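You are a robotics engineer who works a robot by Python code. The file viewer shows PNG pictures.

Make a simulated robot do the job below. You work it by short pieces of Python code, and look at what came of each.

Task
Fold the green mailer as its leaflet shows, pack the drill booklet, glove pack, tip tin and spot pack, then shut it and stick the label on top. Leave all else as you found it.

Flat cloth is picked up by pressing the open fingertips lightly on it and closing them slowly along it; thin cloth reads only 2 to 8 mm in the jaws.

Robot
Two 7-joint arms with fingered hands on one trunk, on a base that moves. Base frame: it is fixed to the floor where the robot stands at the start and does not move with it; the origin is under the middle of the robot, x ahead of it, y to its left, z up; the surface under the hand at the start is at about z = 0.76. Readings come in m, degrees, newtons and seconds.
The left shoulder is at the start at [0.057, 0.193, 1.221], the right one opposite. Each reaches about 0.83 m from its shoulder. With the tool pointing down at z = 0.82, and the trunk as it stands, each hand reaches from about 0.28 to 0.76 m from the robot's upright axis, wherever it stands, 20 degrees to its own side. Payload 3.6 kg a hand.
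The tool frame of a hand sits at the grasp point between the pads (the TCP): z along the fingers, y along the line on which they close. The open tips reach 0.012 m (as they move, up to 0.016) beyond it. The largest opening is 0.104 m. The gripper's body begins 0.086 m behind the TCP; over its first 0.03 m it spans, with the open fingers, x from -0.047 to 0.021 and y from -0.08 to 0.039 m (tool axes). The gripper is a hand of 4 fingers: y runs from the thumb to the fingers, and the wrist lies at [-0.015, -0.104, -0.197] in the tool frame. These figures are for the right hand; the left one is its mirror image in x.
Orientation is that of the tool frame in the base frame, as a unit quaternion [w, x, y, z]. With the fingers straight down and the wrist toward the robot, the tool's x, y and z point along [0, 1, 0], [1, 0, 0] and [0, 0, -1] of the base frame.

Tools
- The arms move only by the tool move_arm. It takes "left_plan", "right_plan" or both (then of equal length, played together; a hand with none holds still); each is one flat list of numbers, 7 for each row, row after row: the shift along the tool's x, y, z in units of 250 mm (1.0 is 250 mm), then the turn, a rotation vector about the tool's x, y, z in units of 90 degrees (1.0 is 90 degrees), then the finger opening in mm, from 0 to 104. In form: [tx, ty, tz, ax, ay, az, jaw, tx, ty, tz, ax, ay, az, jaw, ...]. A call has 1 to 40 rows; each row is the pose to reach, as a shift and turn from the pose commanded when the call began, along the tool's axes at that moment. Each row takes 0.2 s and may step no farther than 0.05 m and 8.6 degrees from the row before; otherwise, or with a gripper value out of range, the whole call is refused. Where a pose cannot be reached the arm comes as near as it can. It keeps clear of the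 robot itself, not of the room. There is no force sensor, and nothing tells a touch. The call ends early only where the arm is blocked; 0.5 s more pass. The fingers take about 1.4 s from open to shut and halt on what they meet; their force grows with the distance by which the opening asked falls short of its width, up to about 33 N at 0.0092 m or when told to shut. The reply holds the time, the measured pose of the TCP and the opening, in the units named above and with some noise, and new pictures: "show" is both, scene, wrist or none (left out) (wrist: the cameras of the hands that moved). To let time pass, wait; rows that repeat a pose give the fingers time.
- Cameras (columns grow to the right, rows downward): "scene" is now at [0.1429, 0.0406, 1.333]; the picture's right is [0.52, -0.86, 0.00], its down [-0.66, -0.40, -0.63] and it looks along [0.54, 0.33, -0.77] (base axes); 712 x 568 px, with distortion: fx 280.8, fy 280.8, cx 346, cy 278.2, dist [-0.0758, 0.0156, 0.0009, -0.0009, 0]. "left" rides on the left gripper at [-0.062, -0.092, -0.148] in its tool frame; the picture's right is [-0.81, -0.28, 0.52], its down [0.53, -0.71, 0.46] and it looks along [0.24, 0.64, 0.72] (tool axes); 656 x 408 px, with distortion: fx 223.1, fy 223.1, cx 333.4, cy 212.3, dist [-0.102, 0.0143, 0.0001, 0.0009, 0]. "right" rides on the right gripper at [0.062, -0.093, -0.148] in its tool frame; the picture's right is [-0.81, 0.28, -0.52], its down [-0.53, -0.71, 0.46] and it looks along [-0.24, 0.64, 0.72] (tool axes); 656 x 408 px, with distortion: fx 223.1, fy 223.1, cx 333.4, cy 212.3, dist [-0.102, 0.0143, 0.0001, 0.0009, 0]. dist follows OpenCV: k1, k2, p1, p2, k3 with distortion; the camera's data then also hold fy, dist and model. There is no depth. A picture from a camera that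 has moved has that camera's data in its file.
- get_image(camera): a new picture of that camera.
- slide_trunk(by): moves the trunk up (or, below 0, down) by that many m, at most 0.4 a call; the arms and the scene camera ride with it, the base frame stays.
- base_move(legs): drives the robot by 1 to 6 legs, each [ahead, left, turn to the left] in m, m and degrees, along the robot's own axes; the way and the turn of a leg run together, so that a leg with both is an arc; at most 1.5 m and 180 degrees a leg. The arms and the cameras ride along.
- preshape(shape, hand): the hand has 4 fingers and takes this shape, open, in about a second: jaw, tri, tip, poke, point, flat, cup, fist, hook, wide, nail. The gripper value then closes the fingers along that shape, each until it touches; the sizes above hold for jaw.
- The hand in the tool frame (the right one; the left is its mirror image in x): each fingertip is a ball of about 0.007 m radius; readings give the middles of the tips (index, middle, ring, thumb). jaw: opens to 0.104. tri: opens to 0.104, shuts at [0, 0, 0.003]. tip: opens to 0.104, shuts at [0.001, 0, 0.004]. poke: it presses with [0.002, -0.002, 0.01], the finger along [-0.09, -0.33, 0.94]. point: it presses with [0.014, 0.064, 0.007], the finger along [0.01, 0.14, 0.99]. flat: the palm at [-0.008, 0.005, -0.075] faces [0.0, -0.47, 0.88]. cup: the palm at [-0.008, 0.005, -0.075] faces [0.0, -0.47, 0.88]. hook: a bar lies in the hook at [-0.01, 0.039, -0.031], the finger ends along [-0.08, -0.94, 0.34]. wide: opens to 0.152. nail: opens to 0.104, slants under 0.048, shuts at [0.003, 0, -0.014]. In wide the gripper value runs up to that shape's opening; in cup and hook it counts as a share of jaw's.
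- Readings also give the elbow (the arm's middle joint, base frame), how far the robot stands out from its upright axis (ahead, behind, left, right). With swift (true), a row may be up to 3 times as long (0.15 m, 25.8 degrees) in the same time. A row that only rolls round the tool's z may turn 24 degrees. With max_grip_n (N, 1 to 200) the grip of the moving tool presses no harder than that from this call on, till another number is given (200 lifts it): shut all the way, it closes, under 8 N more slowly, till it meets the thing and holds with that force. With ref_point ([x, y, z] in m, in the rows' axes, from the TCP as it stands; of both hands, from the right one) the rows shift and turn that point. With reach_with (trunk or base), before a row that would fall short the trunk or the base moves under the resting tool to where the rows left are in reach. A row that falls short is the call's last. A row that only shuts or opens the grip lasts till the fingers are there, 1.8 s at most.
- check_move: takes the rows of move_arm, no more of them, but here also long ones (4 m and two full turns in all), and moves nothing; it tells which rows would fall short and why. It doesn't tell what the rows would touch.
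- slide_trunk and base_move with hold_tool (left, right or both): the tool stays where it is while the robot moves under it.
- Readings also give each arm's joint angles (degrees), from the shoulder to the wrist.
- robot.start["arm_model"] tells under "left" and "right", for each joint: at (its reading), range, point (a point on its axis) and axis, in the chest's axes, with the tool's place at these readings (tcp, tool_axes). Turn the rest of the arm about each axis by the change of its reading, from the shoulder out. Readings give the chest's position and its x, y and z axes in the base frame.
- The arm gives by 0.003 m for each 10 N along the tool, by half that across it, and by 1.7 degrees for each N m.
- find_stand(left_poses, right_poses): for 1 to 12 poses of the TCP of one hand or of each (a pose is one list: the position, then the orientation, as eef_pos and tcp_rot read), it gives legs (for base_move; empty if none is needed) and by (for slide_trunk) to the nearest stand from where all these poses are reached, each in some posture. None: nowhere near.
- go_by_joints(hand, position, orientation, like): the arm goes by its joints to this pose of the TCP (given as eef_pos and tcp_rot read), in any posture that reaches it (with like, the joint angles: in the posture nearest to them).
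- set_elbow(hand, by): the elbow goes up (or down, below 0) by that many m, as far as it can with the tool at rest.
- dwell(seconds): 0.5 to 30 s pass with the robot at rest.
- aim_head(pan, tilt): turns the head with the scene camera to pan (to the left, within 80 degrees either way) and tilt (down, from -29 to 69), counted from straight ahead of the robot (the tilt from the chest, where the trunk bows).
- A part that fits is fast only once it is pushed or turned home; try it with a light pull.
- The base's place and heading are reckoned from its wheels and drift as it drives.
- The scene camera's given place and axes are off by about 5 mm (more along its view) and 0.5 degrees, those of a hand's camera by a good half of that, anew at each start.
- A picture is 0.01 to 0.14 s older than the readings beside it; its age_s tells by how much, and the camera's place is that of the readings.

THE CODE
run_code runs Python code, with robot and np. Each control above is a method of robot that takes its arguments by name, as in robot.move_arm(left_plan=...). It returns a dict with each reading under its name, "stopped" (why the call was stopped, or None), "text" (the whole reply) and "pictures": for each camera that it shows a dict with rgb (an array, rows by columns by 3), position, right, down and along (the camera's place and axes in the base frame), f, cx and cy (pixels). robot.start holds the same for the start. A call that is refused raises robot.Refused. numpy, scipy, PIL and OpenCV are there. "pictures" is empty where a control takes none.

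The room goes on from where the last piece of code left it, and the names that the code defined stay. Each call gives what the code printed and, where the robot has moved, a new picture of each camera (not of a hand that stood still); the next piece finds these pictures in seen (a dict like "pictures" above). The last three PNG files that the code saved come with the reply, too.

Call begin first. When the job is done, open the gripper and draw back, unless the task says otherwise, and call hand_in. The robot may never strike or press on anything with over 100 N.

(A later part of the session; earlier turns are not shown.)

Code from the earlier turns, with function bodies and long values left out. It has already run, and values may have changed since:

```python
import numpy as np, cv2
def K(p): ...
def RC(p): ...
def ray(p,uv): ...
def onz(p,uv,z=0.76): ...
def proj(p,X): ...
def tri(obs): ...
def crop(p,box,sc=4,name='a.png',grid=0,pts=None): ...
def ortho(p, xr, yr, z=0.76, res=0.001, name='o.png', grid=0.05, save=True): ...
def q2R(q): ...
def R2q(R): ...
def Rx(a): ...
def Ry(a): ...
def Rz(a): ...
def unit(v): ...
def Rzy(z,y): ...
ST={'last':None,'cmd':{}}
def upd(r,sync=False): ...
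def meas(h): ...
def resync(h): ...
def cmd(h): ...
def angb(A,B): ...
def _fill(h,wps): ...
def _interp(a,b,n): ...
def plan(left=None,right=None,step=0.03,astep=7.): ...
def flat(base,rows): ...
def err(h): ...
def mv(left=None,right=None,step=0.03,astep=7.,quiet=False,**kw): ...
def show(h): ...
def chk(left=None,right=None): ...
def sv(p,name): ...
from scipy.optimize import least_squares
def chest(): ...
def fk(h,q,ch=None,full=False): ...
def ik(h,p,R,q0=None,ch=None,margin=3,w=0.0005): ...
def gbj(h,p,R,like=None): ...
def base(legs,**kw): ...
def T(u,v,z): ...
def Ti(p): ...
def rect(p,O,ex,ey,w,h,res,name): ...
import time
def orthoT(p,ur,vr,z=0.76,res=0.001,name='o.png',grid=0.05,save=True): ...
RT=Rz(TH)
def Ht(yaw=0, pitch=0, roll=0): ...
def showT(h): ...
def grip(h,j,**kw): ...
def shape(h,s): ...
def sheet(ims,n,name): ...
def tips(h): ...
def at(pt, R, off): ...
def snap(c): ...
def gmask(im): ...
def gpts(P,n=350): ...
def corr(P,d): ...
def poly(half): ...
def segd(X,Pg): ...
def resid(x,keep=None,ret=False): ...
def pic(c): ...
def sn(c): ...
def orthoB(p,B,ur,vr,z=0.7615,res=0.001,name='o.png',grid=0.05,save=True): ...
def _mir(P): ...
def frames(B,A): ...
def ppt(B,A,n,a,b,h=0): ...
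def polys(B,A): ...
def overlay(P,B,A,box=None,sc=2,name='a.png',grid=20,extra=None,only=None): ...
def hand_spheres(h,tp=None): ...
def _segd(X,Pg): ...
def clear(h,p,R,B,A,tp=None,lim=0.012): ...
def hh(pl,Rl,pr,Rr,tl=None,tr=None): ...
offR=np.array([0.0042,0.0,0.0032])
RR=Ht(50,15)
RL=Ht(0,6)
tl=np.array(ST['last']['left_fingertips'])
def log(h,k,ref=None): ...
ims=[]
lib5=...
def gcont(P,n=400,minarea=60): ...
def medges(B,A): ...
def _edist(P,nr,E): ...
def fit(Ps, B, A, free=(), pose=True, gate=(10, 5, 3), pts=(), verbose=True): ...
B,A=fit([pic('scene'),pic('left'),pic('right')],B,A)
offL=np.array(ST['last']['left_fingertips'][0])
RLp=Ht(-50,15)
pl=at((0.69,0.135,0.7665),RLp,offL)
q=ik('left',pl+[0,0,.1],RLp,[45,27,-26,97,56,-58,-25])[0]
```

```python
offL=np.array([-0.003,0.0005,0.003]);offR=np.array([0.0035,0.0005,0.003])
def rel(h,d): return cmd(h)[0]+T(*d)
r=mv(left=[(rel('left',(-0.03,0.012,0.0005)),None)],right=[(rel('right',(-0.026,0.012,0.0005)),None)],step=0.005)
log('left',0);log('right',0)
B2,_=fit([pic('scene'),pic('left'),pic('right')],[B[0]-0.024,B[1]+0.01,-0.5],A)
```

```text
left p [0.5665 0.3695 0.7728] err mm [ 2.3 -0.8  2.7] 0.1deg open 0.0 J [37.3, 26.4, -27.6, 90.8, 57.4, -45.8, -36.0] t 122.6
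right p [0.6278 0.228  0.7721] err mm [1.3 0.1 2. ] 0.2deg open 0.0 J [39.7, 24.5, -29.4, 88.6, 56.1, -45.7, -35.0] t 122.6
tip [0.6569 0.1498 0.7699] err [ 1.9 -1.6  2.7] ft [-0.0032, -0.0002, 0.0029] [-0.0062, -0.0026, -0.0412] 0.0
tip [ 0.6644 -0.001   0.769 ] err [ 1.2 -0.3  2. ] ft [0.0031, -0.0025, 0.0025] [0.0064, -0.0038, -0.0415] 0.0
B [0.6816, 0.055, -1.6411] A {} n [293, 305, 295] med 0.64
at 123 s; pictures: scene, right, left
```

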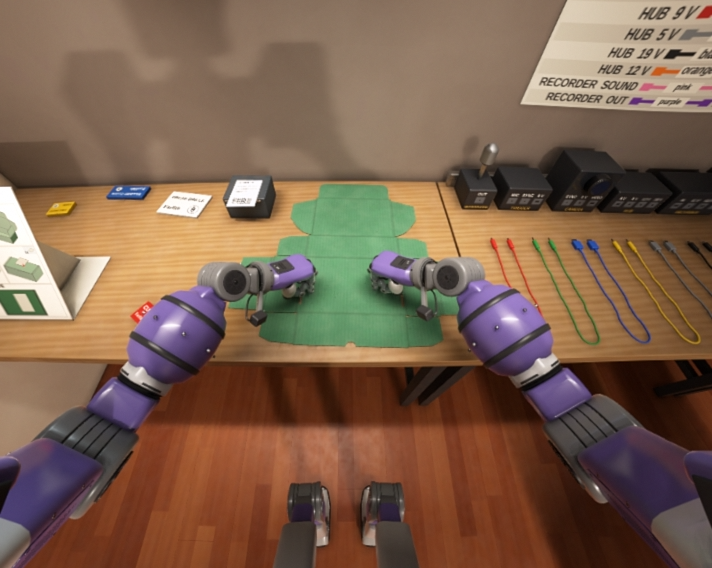

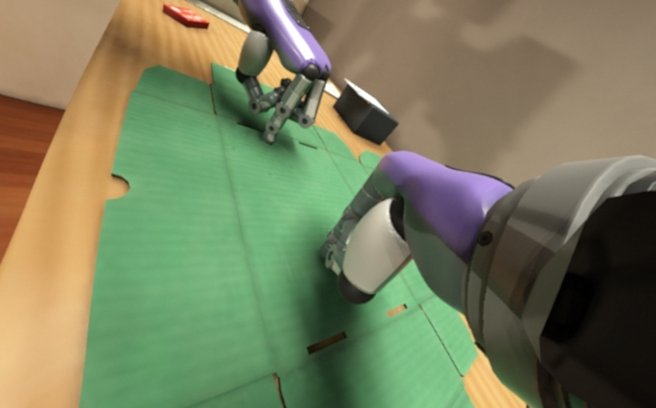

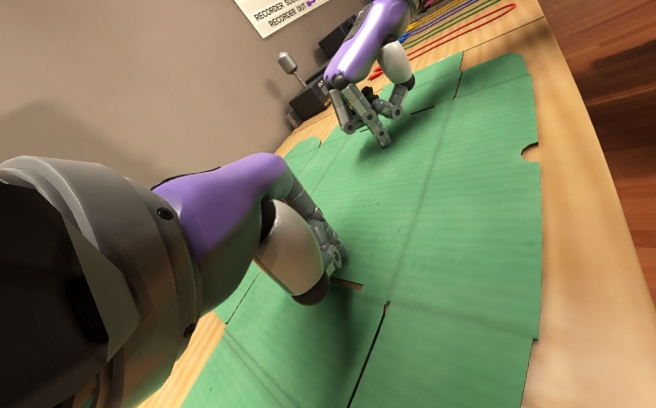

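```python
r=mv(left=[(rel('left',(0,0.03,0.06)),None)],right=[(rel('right',(0,-0.03,0.06)),None)])
shape('left','flat');shape('right','flat');upd(robot.dwell(seconds=0.5))
fl=np.array(ST['last']['left_fingertips']);fr=np.array(ST['last']['right_fingertips']);print(fl,fr)
RLf=Ht(-35,10);RRf=Ht(35,10)
pl=at((0.72,0.125,0.7685),RLf,fl[1]);pr=at((0.72,-0.015,0.7685),RRf,fr[1])
print(hh(pl,RLf,pr,RRf),clear('left',pl,RLf,B,A))
r=mv(left=[(pl+[0,0,0.05],RLf),(pl+[0,0,0.01],RLf)],right=[(pr+[0,0,0.05],RRf),(pr+[0,0,0.01],RRf)])
for dz in (0.002,-0.001,-0.004,-0.007):
    r=mv(left=[(pl+[0,0,dz],RLf)],right=[(pr+[0,0,dz],RRf)],quiet=True,step=0.004)
    print(dz,tips('left')[:,2],tips('right')[:,2],np.round(Ti(err('left')[0])*1000,1),np.round(Ti(err('right')[0])*1000,1))
```

```text
left p [0.5534 0.3974 0.8306] err mm [-0.5 -1.1  0.5] 0.1deg open 0.0 J [38.0, 32.8, -23.9, 100.4, 59.8, -52.8, -30.0] t 123.8
right p [0.6382 0.1996 0.8298] err mm [ 1.4 -0.1 -0.3] 0.3deg open 0.0 J [40.6, 30.6, -25.9, 97.8, 58.6, -52.7, -29.5] t 123.8
[[-0.0109  0.0916 -0.0197]
 [ 0.0114  0.1055 -0.0184]
 [ 0.0319  0.0941 -0.0192]
 [-0.0404  0.0574 -0.0474]] [[ 0.0121  0.0946 -0.0222]
 [-0.0106  0.1062 -0.0187]
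 [-0.0322  0.0976 -0.0244]
 [ 0.0412  0.0575 -0.0469]]
(100, 'th', 'th') {'f0-base': -2, 'f1-base': -1, 'f2-base': -2, 'thp-base': 5, 'thp-F': 6, 'thp-eFL': 6, 'thp-oL': 5, 'f0-table': 1, 'f1-table': 2, 'f2-table': 1, 'thp-table': 8}
left p [0.5329 0.3797 0.7419] err mm [-0.   0.  -0.2] 0.2deg open 0.0 J [28.2, 24.3, -24.6, 97.6, 33.7, -45.4, -12.9] t 127.6
right p [0.6145 0.157  0.7401] err mm [-0.1  0.7 -1.5] 0.4deg open 0.0003 J [27.9, 27.6, -23.1, 96.4, 40.0, -43.8, -17.5] t 127.6
0.002 [0.7703 0.7715 0.7703 0.7916] [0.768  0.7691 0.7731 0.7882] [1.  0.5 0.7] [-0.   1.2 -1.9]
-0.001 [0.7687 0.7693 0.7674 0.7887] [0.772  0.7686 0.7719 0.787 ] [-0.3  1.2  0.6] [-0.4 -0.4 -0.1]
-0.004 [0.7686 0.7687 0.77   0.7852] [0.7687 0.7685 0.7693 0.7839] [ 0.6  0.5 -0.2] [ 0.5 -0.4 -0.3]
-0.007 [0.7704 0.77   0.7692 0.7839] [0.7703 0.7692 0.7705 0.7847] [-0.   0.3  1.6] [-0.1  0.5  3.2]
at 131 s; pictures: scene, right, left
```

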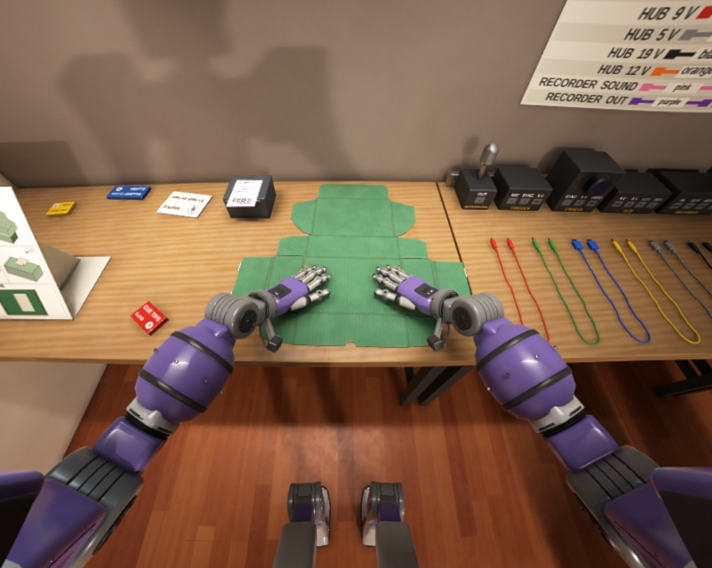

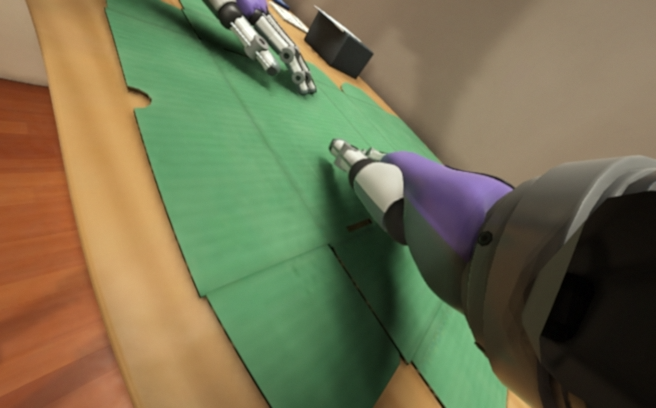

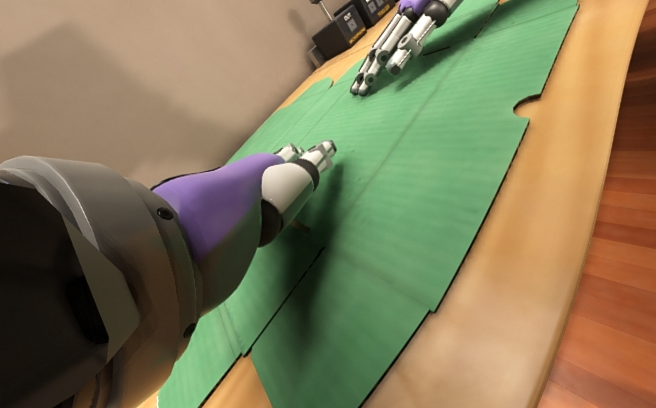

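```python
r=mv(left=[(rel('left',(-0.03,0.012,0.0005)),None)],right=[(rel('right',(-0.026,0.012,0.0005)),None)],step=0.005)
B2,_=fit([pic('scene'),pic('left'),pic('right')],[B[0]-0.024,B[1]+0.01,-0.5],A,gate=(15,8,3))
```

```text
left p [0.5001 0.3808 0.7282] err mm [-0.5  0.1  2.6] 1.1deg open 0.0001 J [22.2, 26.7, -23.8, 100.4, 33.8, -40.9, -13.4] t 133.1
right p [0.5889 0.1584 0.7278] err mm [ 2.8 -0.2  2.7] 1.2deg open 0.096 J [22.9, 26.7, -22.9, 99.0, 36.4, -40.9, -16.2] t 133.1
B [0.6767, 0.0572, -2.0957] A {} n [285, 317, 340] med 0.64
at 133 s; pictures: scene, right, left
```

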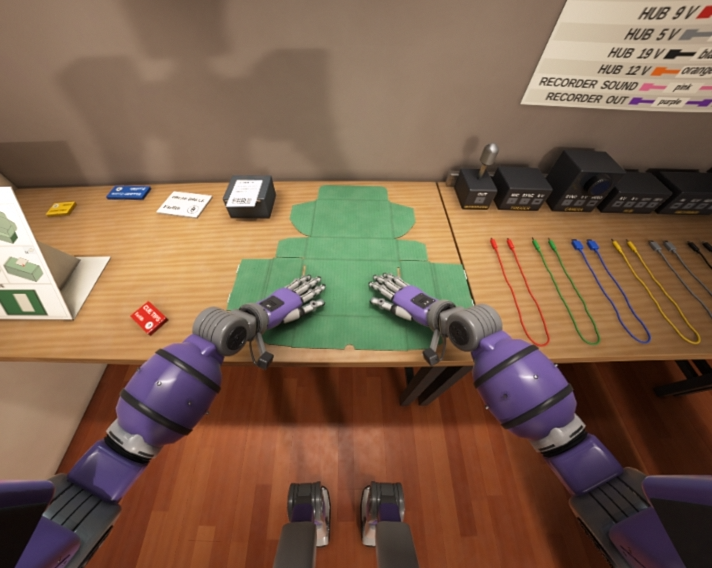

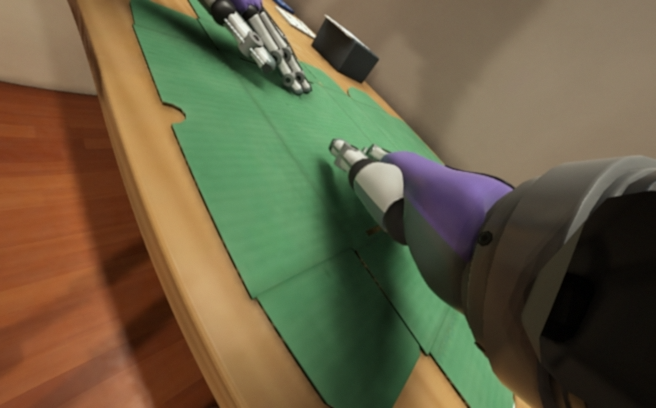

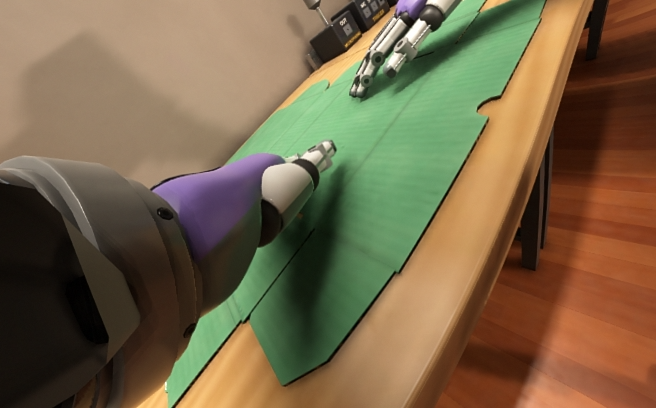

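```python
B=B2
r=mv(left=[(rel('left',(0,0.0,0.07)),None)],right=[(rel('right',(0,0.0,0.07)),None)])
shape('left','poke');shape('right','poke')
def bp(a,b,z,BB=None):
    BB=B if BB is None else BB
    return np.r_[(Rz(BB[2])@np.array([a,b,0]))[:2]+np.array(BB[:2]),z]
RLp=Ht(-25,15);RRp=Ht(25,15)
def two(aL,aR,z,BB=None,**kw):
    return mv(left=[(at(bp(*aL,z,BB),RLp,offL),RLp)],right=[(at(bp(*aR,z,BB),RRp,offR),RRp)],**kw)
two((0.092,0.214),(0.092,-0.212),0.82)
two((0.092,0.214),(0.092,-0.212),0.775)
two((0.092,0.214),(0.092,-0.212),0.765,step=0.004)
log('left',0);log('right',0)
Bm=[B[0]-0.04,B[1]+0.015,-1.0]
two((0.085,0.210),(0.085,-0.206),0.765,Bm,step=0.005)
B2,_=fit([pic('scene'),pic('left'),pic('right')],Bm,A,gate=(15,8,3))
```

```text
left p [0.4999 0.3802 0.7952] err mm [-0.7 -0.5 -0.4] 0.2deg open 0.0001 J [23.3, 29.3, -21.0, 112.9, 32.8, -53.5, -6.8] t 134.2
right p [0.5859 0.1569 0.7952] err mm [-0.2 -1.7  0.1] 0.3deg open 0.096 J [24.0, 29.2, -20.3, 111.4, 34.9, -53.5, -9.1] t 134.2
left p [0.6363 0.522  0.8239] err mm [0.1 0.7 1.1] 0.3deg open 0.0001 J [49.2, 26.7, -19.5, 78.4, 46.7, -46.0, -18.4] t 138.5
right p [0.7716 0.1108 0.8215] err mm [ 1.2  1.1 -1.3] 0.2deg open 0.0 J [46.7, 28.9, -16.3, 79.5, 50.4, -46.7, -22.4] t 138.5
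left p [0.6359 0.5214 0.7782] err mm [-0.3  0.1  0.4] 0.3deg open 0.0001 J [48.9, 24.6, -20.9, 70.1, 50.1, -39.3, -25.0] t 139.9
right p [0.7719 0.1103 0.7773] err mm [ 1.5  0.6 -0.5] 0.2deg open 0.0 J [46.2, 26.8, -17.6, 71.8, 53.6, -40.6, -29.1] t 139.9
left p [0.6362 0.5224 0.7688] err mm [0.  1.1 1. ] 0.3deg open 0.0001 J [49.1, 24.1, -21.2, 67.8, 51.4, -37.8, -27.1] t 141.1
right p [0.7715 0.1097 0.7705] err mm [ 1.1 -0.   2.7] 0.5deg open 0.0 J [46.2, 26.4, -17.8, 70.1, 54.9, -39.2, -31.0] t 141.1
tip [0.7759 0.2693 0.7656] err [0.4 1.  1. ] ft [-0.0028, -0.0007, 0.0031] [-0.0056, -0.0026, -0.0407] 0.0001
tip [ 0.7611 -0.1591  0.7676] err [ 1.  -0.4  2.7] ft [0.0032, -0.0005, 0.0029] [0.006, -0.0026, -0.0414] 0.0
left p [0.584  0.5174 0.7683] err mm [0.3 1.4 0.5] 0.2deg open 0.0001 J [38.6, 29.2, -18.3, 81.7, 49.0, -38.8, -21.5] t 143.7
right p [0.7246 0.118  0.7699] err mm [2.2 1.6 2.1] 0.5deg open 0.0 J [37.0, 27.1, -16.1, 83.6, 46.4, -40.3, -21.5] t 143.7
B [0.6387, 0.0698, -0.7675] A {} n [328, 241, 311] med 0.58
at 144 s; pictures: scene, right, left
```

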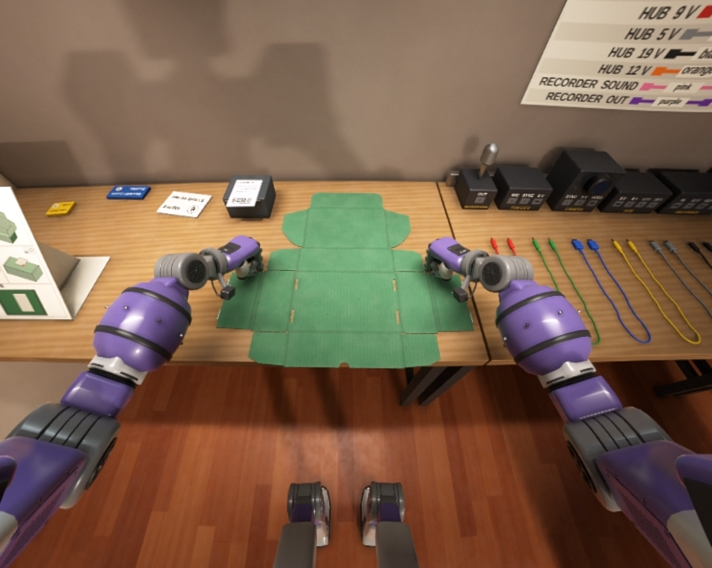

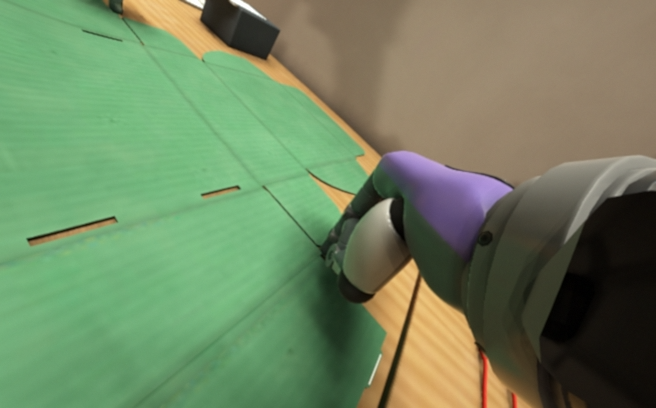

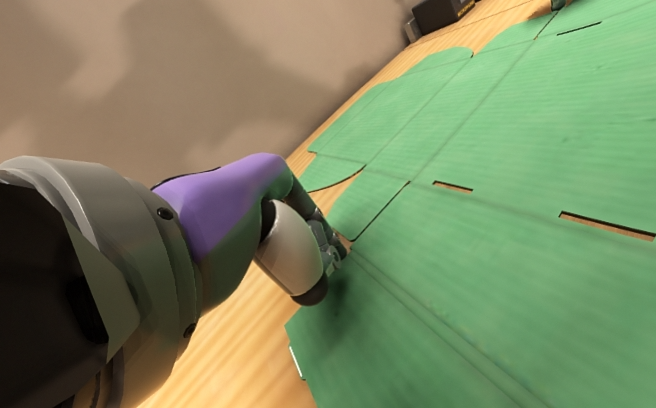

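```python
B=B2
Bm=[0.593,0.085,0.0]
two((0.084,0.210),(0.083,-0.207),0.765,Bm,step=0.005)
two((0.088,0.213),(0.087,-0.210),0.768,Bm,step=0.005,quiet=True)
two((0.088,0.213),(0.087,-0.210),0.86,Bm)
B,_=fit([pic('scene'),pic('left'),pic('right')],Bm,A,gate=(15,8,3))
```

```text
left p [0.533  0.5136 0.769 ] err mm [-0.4  0.8  1.2] 0.3deg open 0.0001 J [28.2, 32.9, -13.8, 92.1, 48.8, -38.8, -19.7] t 146.4
right p [0.6796 0.1159 0.7708] err mm [1.3 1.5 3. ] 0.4deg open 0.0 J [28.6, 27.7, -14.2, 94.0, 40.9, -41.4, -16.0] t 146.4
left p [0.5371 0.5165 0.8638] err mm [ 1.  -0.5  1. ] 0.2deg open 0.0001 J [31.2, 37.7, -9.8, 105.8, 46.9, -52.6, -8.6] t 148.5
right p [0.6839 0.1142 0.862 ] err mm [ 0.8  1.3 -0.8] 0.2deg open 0.0 J [32.0, 30.9, -10.3, 107.6, 39.9, -56.7, -7.4] t 148.5
B [0.5928, 0.0848, -0.8123] A {} n [329, 331, 343] med 0.34
at 149 s; pictures: scene, right, left
```

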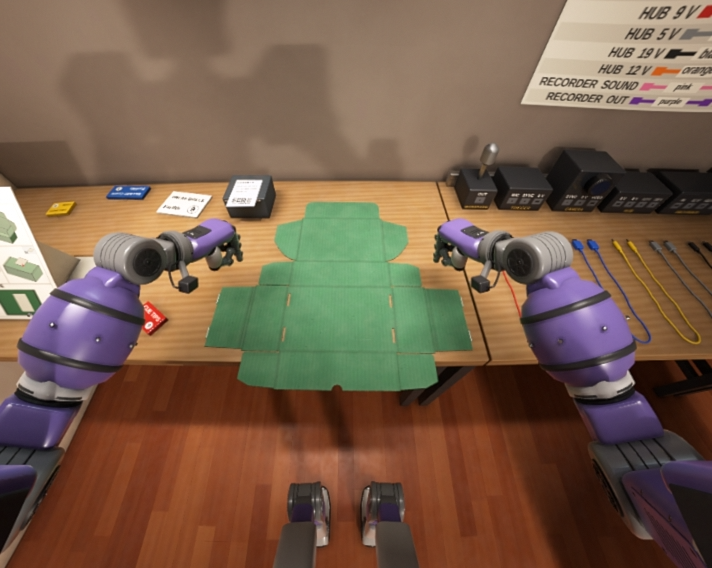

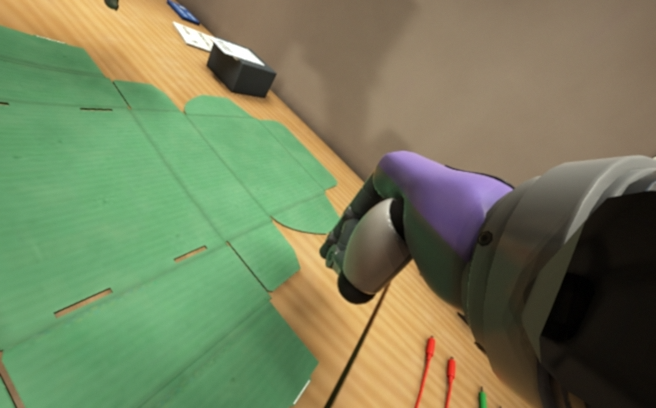

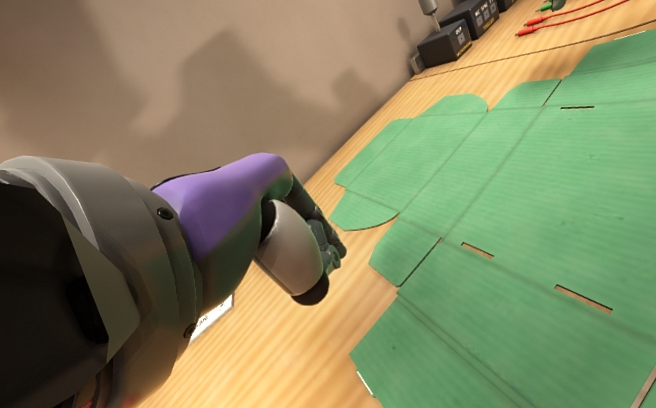

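```python
RR=Ht(55,15);pr=at(bp(0.02,-0.075,0.7655),RR,offR)
shape('left','nail');grip('left',47)
thL=np.array([-0.001,-0.030,-0.015])
RL=Ht(-10,20)
def fpose(a,r=0.062,v=0.05,R=None,gap=0.009):
    R=RL if R is None else R
    return at(ppt(B,{'F':a},'F',-0.082-r,v,-gap),R,thL),R
for a in (0,30,60,90,120,135):
    p,R=fpose(a);print(a,clear('left',p,R,B,{'F':a}),hh(p,R,pr,RR),clear('right',pr,RR,B,{'F':a}))
p0=fpose(0,0.097,gap=0.013)[0]
print(chk(left=[(p0+[0,0,0.1],RL),(p0,RL),fpose(0),fpose(60),fpose(120)]))
r=mv(right=[(pr+[0,0,0.08],RR),(pr+[0,0,0.012],RR)],left=[(T(0.55,0.22,0.87),Ht(-15,20)),(p0+[0,0,0.07],RL)])
r=mv(right=[(pr,RR)],step=0.004);log('right',0)
r=mv(left=[(p0,RL)],step=0.02)
r=mv(left=[fpose(0,gap=0.013)],step=0.01);log('left',3)
```

```text
0 {'f0-base': 4, 'f0-F': 2, 'thp-F': 8, 'th-F': -8, 'f0-table': 5} (125, 'f0p', 'f0p') {'f0-base': -3, 'f0-table': 0}
30 {'thp-F': 4, 'th-F': -7} (119, 'f0p', 'f0p') {'f0-base': -3, 'f0-table': 0}
60 {'thp-F': 8, 'th-F': 1} (106, 'f0p', 'f0p') {'f0-base': -3, 'f0-table': 0}
90 {'th-F': 0} (93, 'f0p', 'f0p') {'f0-base': -3, 'f0-table': 0}
120 {'th-F': 0} (84, 'f0p', 'f0p') {'f0-base': -3, 'f0-table': 0}
135 {'th-F': -1} (82, 'f0p', 'f0p') {'f0-base': -3, 'thp-F': 4, 'thp-eFR': 7, 'f0-table': 0}
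every row is in reach
left fingertips at the last pose, as now bent (base frame): [[0.512, 0.321, 0.838], [0.467, 0.323, 0.857], [0.459, 0.338, 0.864], [0.455, 0.311, 0.817]]
left p [0.3735 0.2786 0.8134] err mm [-1.2  0.3 -0.1] 0.1deg open 0.0474 J [-8.5, 24.5, -37.3, 135.4, -39.2, -50.4, 45.6] t 154.8
right p [0.5741 0.2187 0.7796] err mm [-0.2  1.6 -0.7] 0.3deg open 0.0 J [32.7, 27.1, -27.9, 99.3, 55.7, -49.2, -35.4] t 154.8
right p [0.5755 0.2182 0.7724] err mm [1.2 1.1 4.1] 0.3deg open 0.0 J [32.6, 26.9, -28.2, 97.7, 56.8, -47.8, -37.1] t 155.8
tip [0.6115 0.0069 0.7703] err [1.6 0.6 4.1] ft [0.0031, -0.0029, 0.0014] [0.0062, -0.0038, -0.0413] 0.0
left p [0.3752 0.2766 0.7451] err mm [ 0.5 -1.7  1.6] 0.5deg open 0.0475 J [-8.6, 21.6, -35.3, 121.0, -46.8, -38.6, 55.0] t 156.9
left p [0.407  0.2878 0.7462] err mm [-0.7 -2.   2.7] 0.7deg open 0.0471 J [-2.4, 21.3, -35.4, 118.9, -40.5, -40.3, 51.7] t 158.2
tip [0.4473 0.1361 0.7482] err [-1.4 -1.6  2.7] ft [-0.0008, 0.0307, -0.0138] [-0.0003, -0.0314, -0.014] 0.0471
at 158 s; pictures: scene, right, left
```

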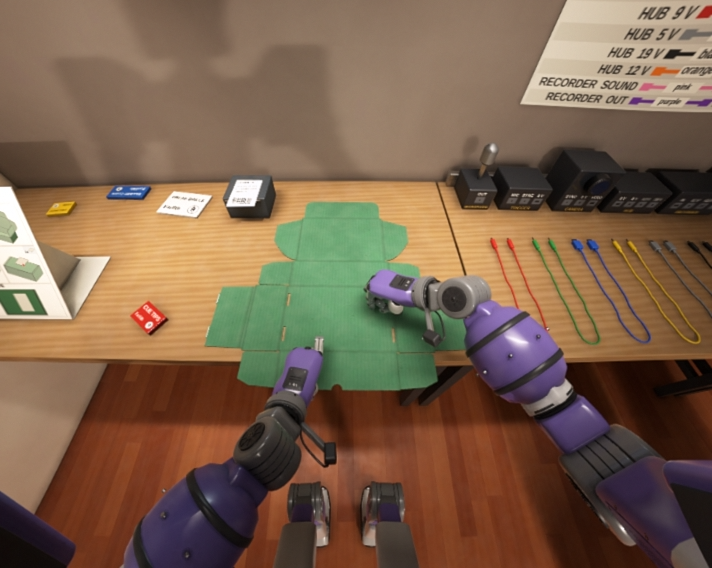

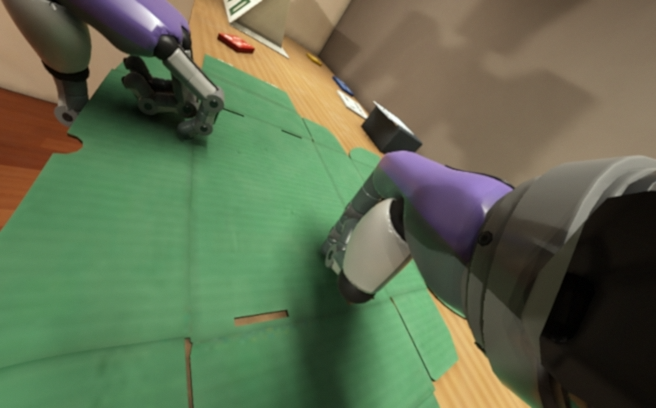

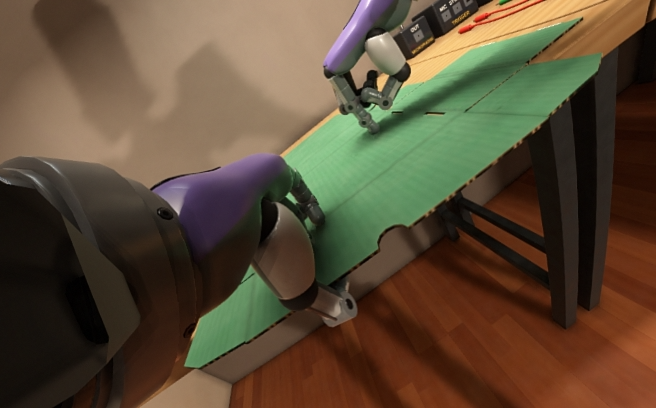

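```python
r=mv(left=[fpose(a) for a in range(0,91,10)],step=0.012);log('left',3)
P1=[pic('scene'),pic('left'),pic('right')]
b,a=fit(P1,B,{'F':90},['F','eFL','eFR'])
overlay(P1[2],b,a,sc=1.6,name='a.png')
r=mv(left=[fpose(a) for a in range(80,29,-10)],step=0.012);log('left',3)
upd(robot.dwell(seconds=1))
P2=[pic('scene'),pic('left'),pic('right')]
b,a=fit(P2,b,{'F':60},['F','eFL','eFR'],gate=(20,8,3))
overlay(P2[2],b,a,sc=1.6,name='b.png')
```

```text
left p [0.4579 0.3082 0.8165] err mm [ 0.1  0.9 -2. ] 0.1deg open 0.0461 J [9.4, 23.1, -36.0, 128.1, -24.0, -55.8, 40.4] t 160.7
tip [0.5021 0.1356 0.8194] err [ 0.4  0.8 -2. ] ft [-0.0008, 0.0307, -0.0138] [-0.0025, -0.0309, -0.0144] 0.0461
B [0.6063, 0.0873, -5.0317] A {'F': 77.1, 'eFL': -14.7, 'eFR': -0.7} n [303, 266, 170] med 0.56
left p [0.4106 0.2904 0.7792] err mm [-0.7 -0.7 -0.5] 0.3deg open 0.0461 J [-1.3, 22.7, -35.8, 125.6, -35.1, -46.6, 46.5] t 162.4
tip [0.4529 0.137  0.783 ] err [-0.9 -0.4 -0.5] ft [-0.0008, 0.0307, -0.0138] [-0.0003, -0.0296, -0.0149] 0.0461
B [0.604, 0.0855, -4.9191] A {'F': 38.6, 'eFL': 9.3, 'eFR': 0.9} n [305, 287, 220] med 0.57
at 163 s; pictures: scene, left, a.png, b.png
```

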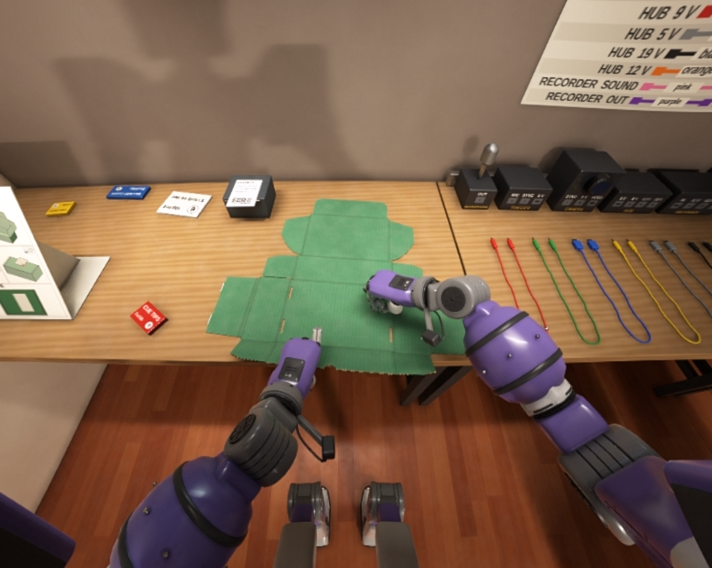

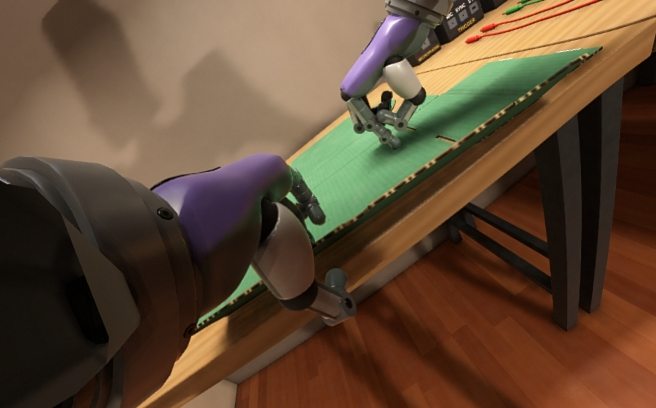

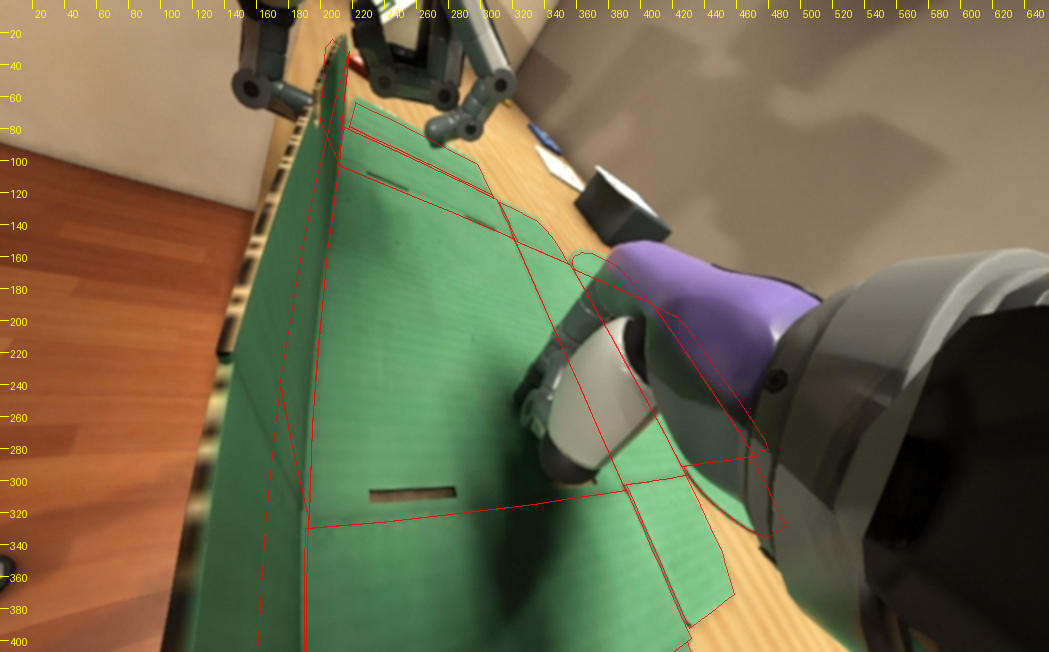

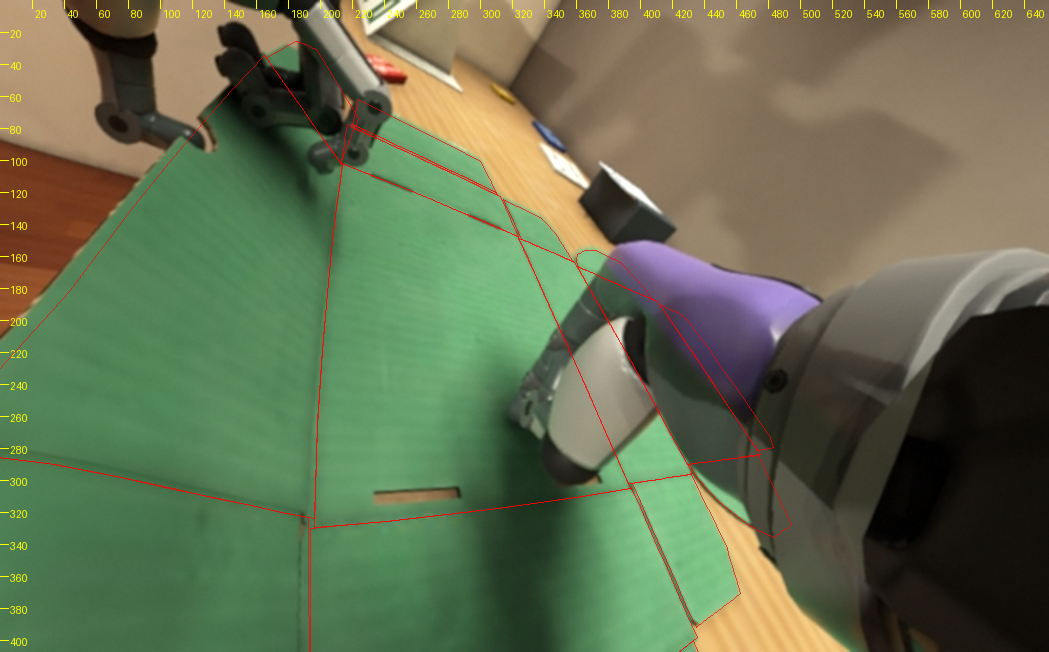

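```python
B=b;A={'F':37}
r=mv(left=[(rel('left',(-0.03,0,0)),None),(rel('left',(-0.03,0.03,0.1)),None)],right=[(rel('right',(0,0,0.01)),None),(rel('right',(0,-0.06,0.12)),None)])
r=base([[-0.06,0.015,0]])
shape('left','poke')
Ps=[pic('scene'),pic('left'),pic('right')]
B,A=fit(Ps,B,A,['F'])
RR=Ht(65,15);pr=at(bp(0.012,-0.005,0.7650),RR,offR)
def fpose(a,r=0.058,v=0.01,gap=0.009):
    R=Ht(-30,np.interp(a,[40,90,135],[80,60,35]))
    return at(ppt(B,{'F':a},'F',-0.082-r,v,-gap),R,offL),R
for a in (35,60,90,120,135):
    p,R=fpose(a);print(a,clear('left',p,R,B,{'F':a}),hh(p,R,pr,RR),clear('right',pr,RR,B,{'F':a}))
print(chk(left=[fpose(35,0.1,gap=0.02),fpose(35),fpose(60),fpose(90),fpose(130)],right=[(pr,RR)]*5))
```

```text
STOPPED: None ['left hand out of reach, approached as far as the arm can: row 5 (row 5: joint 4 at its end (1 is at the shoulder); short by 0.005 m and 0.0 degrees)']
left err (array([ 0.003 , -0.0075, -0.0249]), np.float64(0.17707587874255018))
right err (array([-0.0035,  0.0108, -0.0221]), np.float64(0.1999256262436163))
left p [0.3759 0.3014 0.8548] err mm [0. 0. 0.] 0.0deg open 0.0461 J [-6.1, 29.2, -35.1, 144.1, -31.2, -57.6, 41.9] t 164.8
right p [0.5914 0.1715 0.8662] err mm [0. 0. 0.] 0.0deg open 0.0 J [34.7, 37.0, -21.2, 111.7, 62.9, -58.3, -28.2] t 164.8
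None [0.0576, 0.1087, 19.9] [0.509, 0.26, 0.404, 0.448]
B [0.6, 0.0879, -4.9496] A {'F': 33.9} n [291, 370, 341] med 0.41
35 {'f0-F': -5} (119, 'f0', 'thp') {'f0-base': -4, 'f0-table': -1}
60 {'f0-F': -5} (103, 'f0', 'thp') {'f0-base': -4, 'f0-table': -1}
90 {'f0-F': -4} (78, 'f0', 'thp') {'f0-base': -4, 'f0-table': -1}
120 {'f0-F': -3} (49, 'f0', 'f0p') {'f0-base': -4, 'f0-table': -1}
135 {'f0-F': -3} (33, 'f1p', 'f0p') {'f0-base': -4, 'thp-F': 7, 'f0-table': -1}
every row is in reach
left fingertips at the last pose, as now bent (base frame): [[0.484, 0.283, 0.813], [0.451, 0.3, 0.845], [0.446, 0.317, 0.85], [0.452, 0.281, 0.845]]
right fingertips at the last pose, as now bent (base frame): [[0.546, 0.286, 0.766], [0.556, 0.269, 0.814], [0.572, 0.262, 0.82], [0.541, 0.272, 0.808]]
at 168 s; pictures: scene, right, left
```

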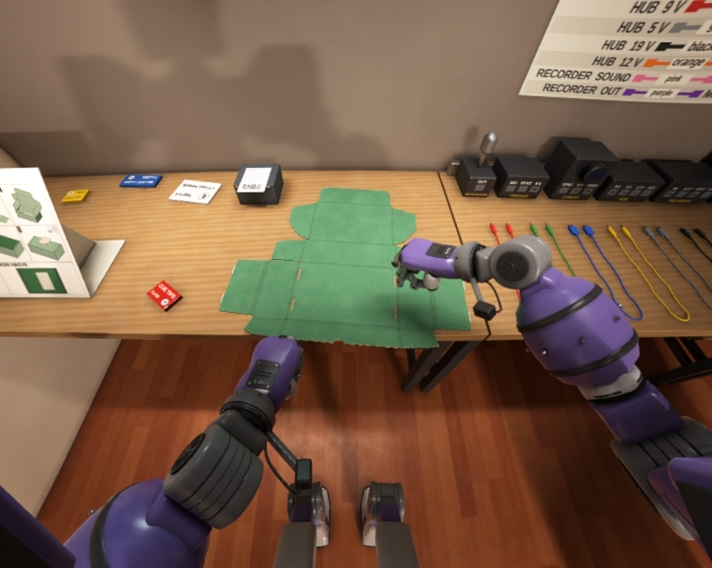

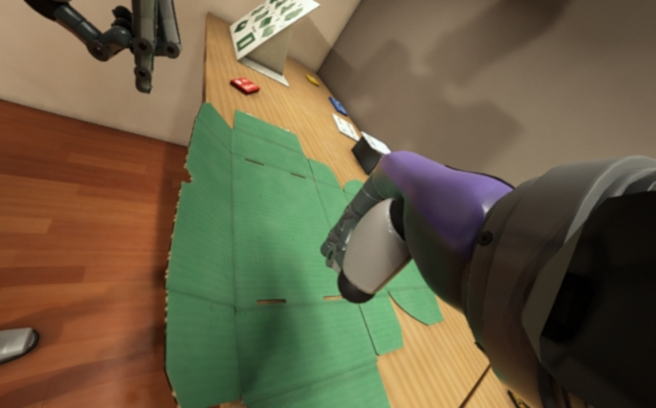

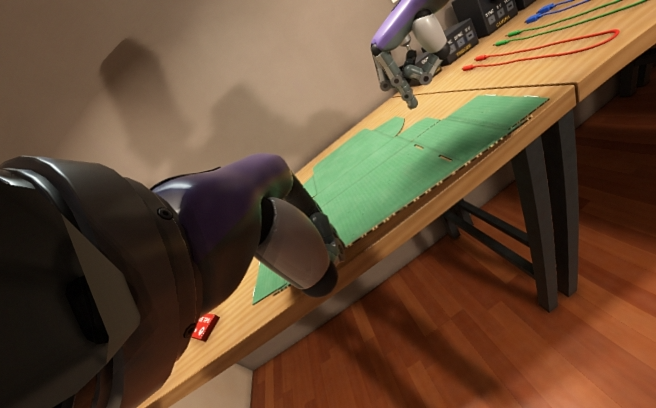

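```python
def shape(h,s):
    r=upd(robot.preshape(shape=s,hand=h)); r=upd(robot.dwell(seconds=0.5)); p,R,j=cmd(h); ST['cmd'][h]=(p,R,r[h+'_opening']*1000)
    return r
def fpose(a,r=0.056,v=-0.012,gap=0.009):
    R=Ht(-30,np.interp(a,[40,90,135],[80,60,38]))
    return at(ppt(B,{'F':a},'F',-0.082-r,v,-gap),R,offL),R
p0,R0=fpose(25,0.11,gap=0.012)
r=mv(right=[(pr+[0,0,0.08],RR),(pr+[0,0,0.012],RR)],left=[(p0+T(-0.01,0.04,0.04),R0),(p0,R0)])
r=mv(right=[(pr,RR)],step=0.004);log('right',0)
r=mv(left=[fpose(25)]+[fpose(a) for a in range(35,96,10)],step=0.012);log('left',0)
Ps=[pic('scene'),pic('left'),pic('right')]
b,a=fit(Ps,B,{'F':90},['F'])
overlay(Ps[2],b,a,sc=1.6,name='a.png')
```

```text
left p [0.3518 0.2309 0.7962] err mm [-1.8 -0.9  0.3] 0.2deg open 0.0 J [28.4, 29.5, -82.8, 77.3, -127.9, -80.3, 146.2] t 172.6
right p [0.5508 0.2847 0.7819] err mm [ 1.3 -0.8  2.1] 0.3deg open 0.0 J [48.9, 18.1, -34.5, 79.5, 64.6, -52.6, -48.7] t 172.6
right p [0.5499 0.2862 0.7722] err mm [0.4 0.7 4.4] 0.3deg open 0.0 J [48.6, 17.5, -34.6, 77.6, 65.4, -51.4, -50.6] t 173.7
tip [0.612  0.0812 0.7705] err [0.6 0.5 4.4] ft [0.0031, -0.0004, 0.0017] [0.0065, -0.0033, -0.0419] 0.0
left p [0.4489 0.2555 0.8195] err mm [-2.1 -2.6  1.4] 0.4deg open 0.0 J [34.4, 37.3, -72.2, 100.6, -98.7, -43.6, 127.2] t 176.6
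tip [0.5072 0.0838 0.8154] err [-2.9 -1.7  1.4] ft [-0.0027, -0.004, 0.0014] [-0.006, -0.0029, -0.0406] 0.0
B [0.5972, 0.0914, -4.2066] A {'F': 90.6} n [152, 135, 302] med 0.51
at 177 s; pictures: scene, right, left, a.png
```

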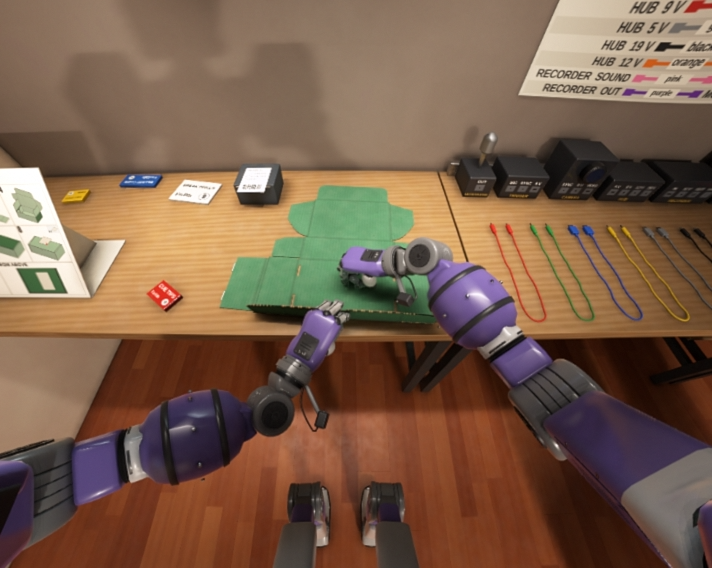

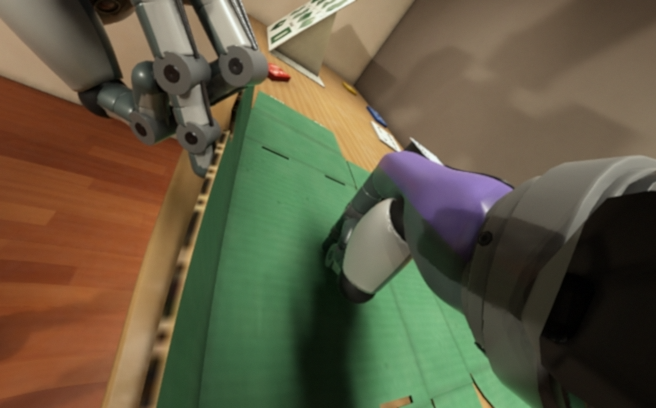

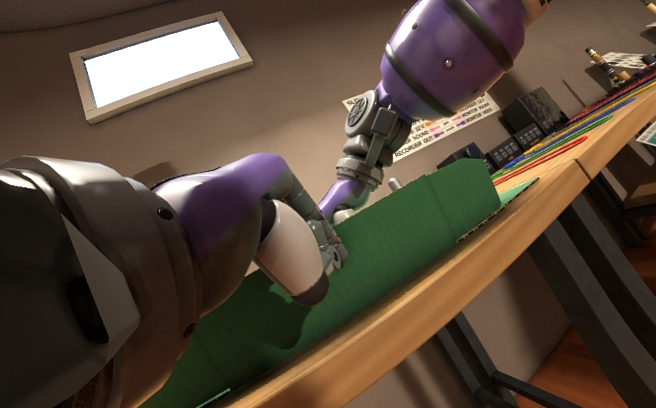

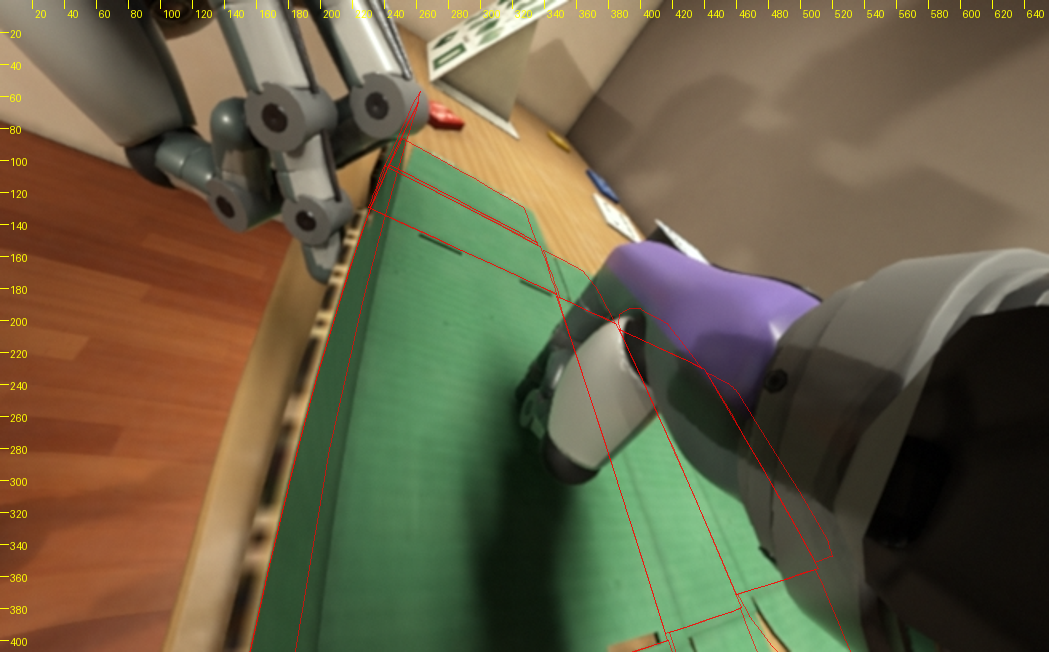

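```python
lib5b = r'''
def medges(B,A):
    return list(polys(B,A).values())
def _edist(P,nr,PL,signed=False):
    best=np.full(len(nr),1e3);M=RC(P)
    for Q in PL:
        c=(Q@RT.T-P['position'])@M
        if (c[:,2]<0.01).any():
            o=[]
            for a,b in zip(c,np.roll(c,-1,0)):
                if a[2]>=0.01:o.append(a)
                if (a[2]>=0.01)!=(b[2]>=0.01):o.append(a+(b-a)*(0.01-a[2])/(b[2]-a[2]))
            if len(o)<3: continue
            c=np.array(o)
        a=c[:,:2]/c[:,2:]*P['f'];D=np.roll(a,-1,0)-a;W=nr[:,None]-a
        t=np.clip((W*D).sum(2)/((D**2).sum(1)+1e-9),0,1)
        d=np.sqrt(((W-t[...,None]*D)**2).sum(2).min(1))
        cr=D[:,0]*W[...,1]-D[:,1]*W[...,0];ins=(cr>=0).all(1)|(cr<=0).all(1)
        best=np.minimum(best,np.where(ins,-d,d))
    return best
'''
lib5=lib5.replace("_edist(P,nr,E)<g","np.abs(_edist(P,nr,E))<g").replace("gate=(10,5,3)","gate=(14,7,3)")+lib5b
open('lib5.py','w').write(lib5); exec(lib5)
t0=time.time()
b,a=fit(Ps,B,{'F':85},['F']);print(time.time()-t0)
b1,a1=fit(Ps[:1],B,{'F':85},['F'])
overlay(Ps[2],b,a,sc=1.6,name='a.png');overlay(Ps[0],b,a,(200,160,500,380),4,name='b.png')
```

```text
B [0.6118, 0.0896, -4.1385] A {'F': 76.4} n [254, 102, 339] med 0.47
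2.9585132598876953
B [0.614, 0.0889, -4.0139] A {'F': 71.3} n [251] med 0.24
at 177 s; pictures: a.png, b.png
```

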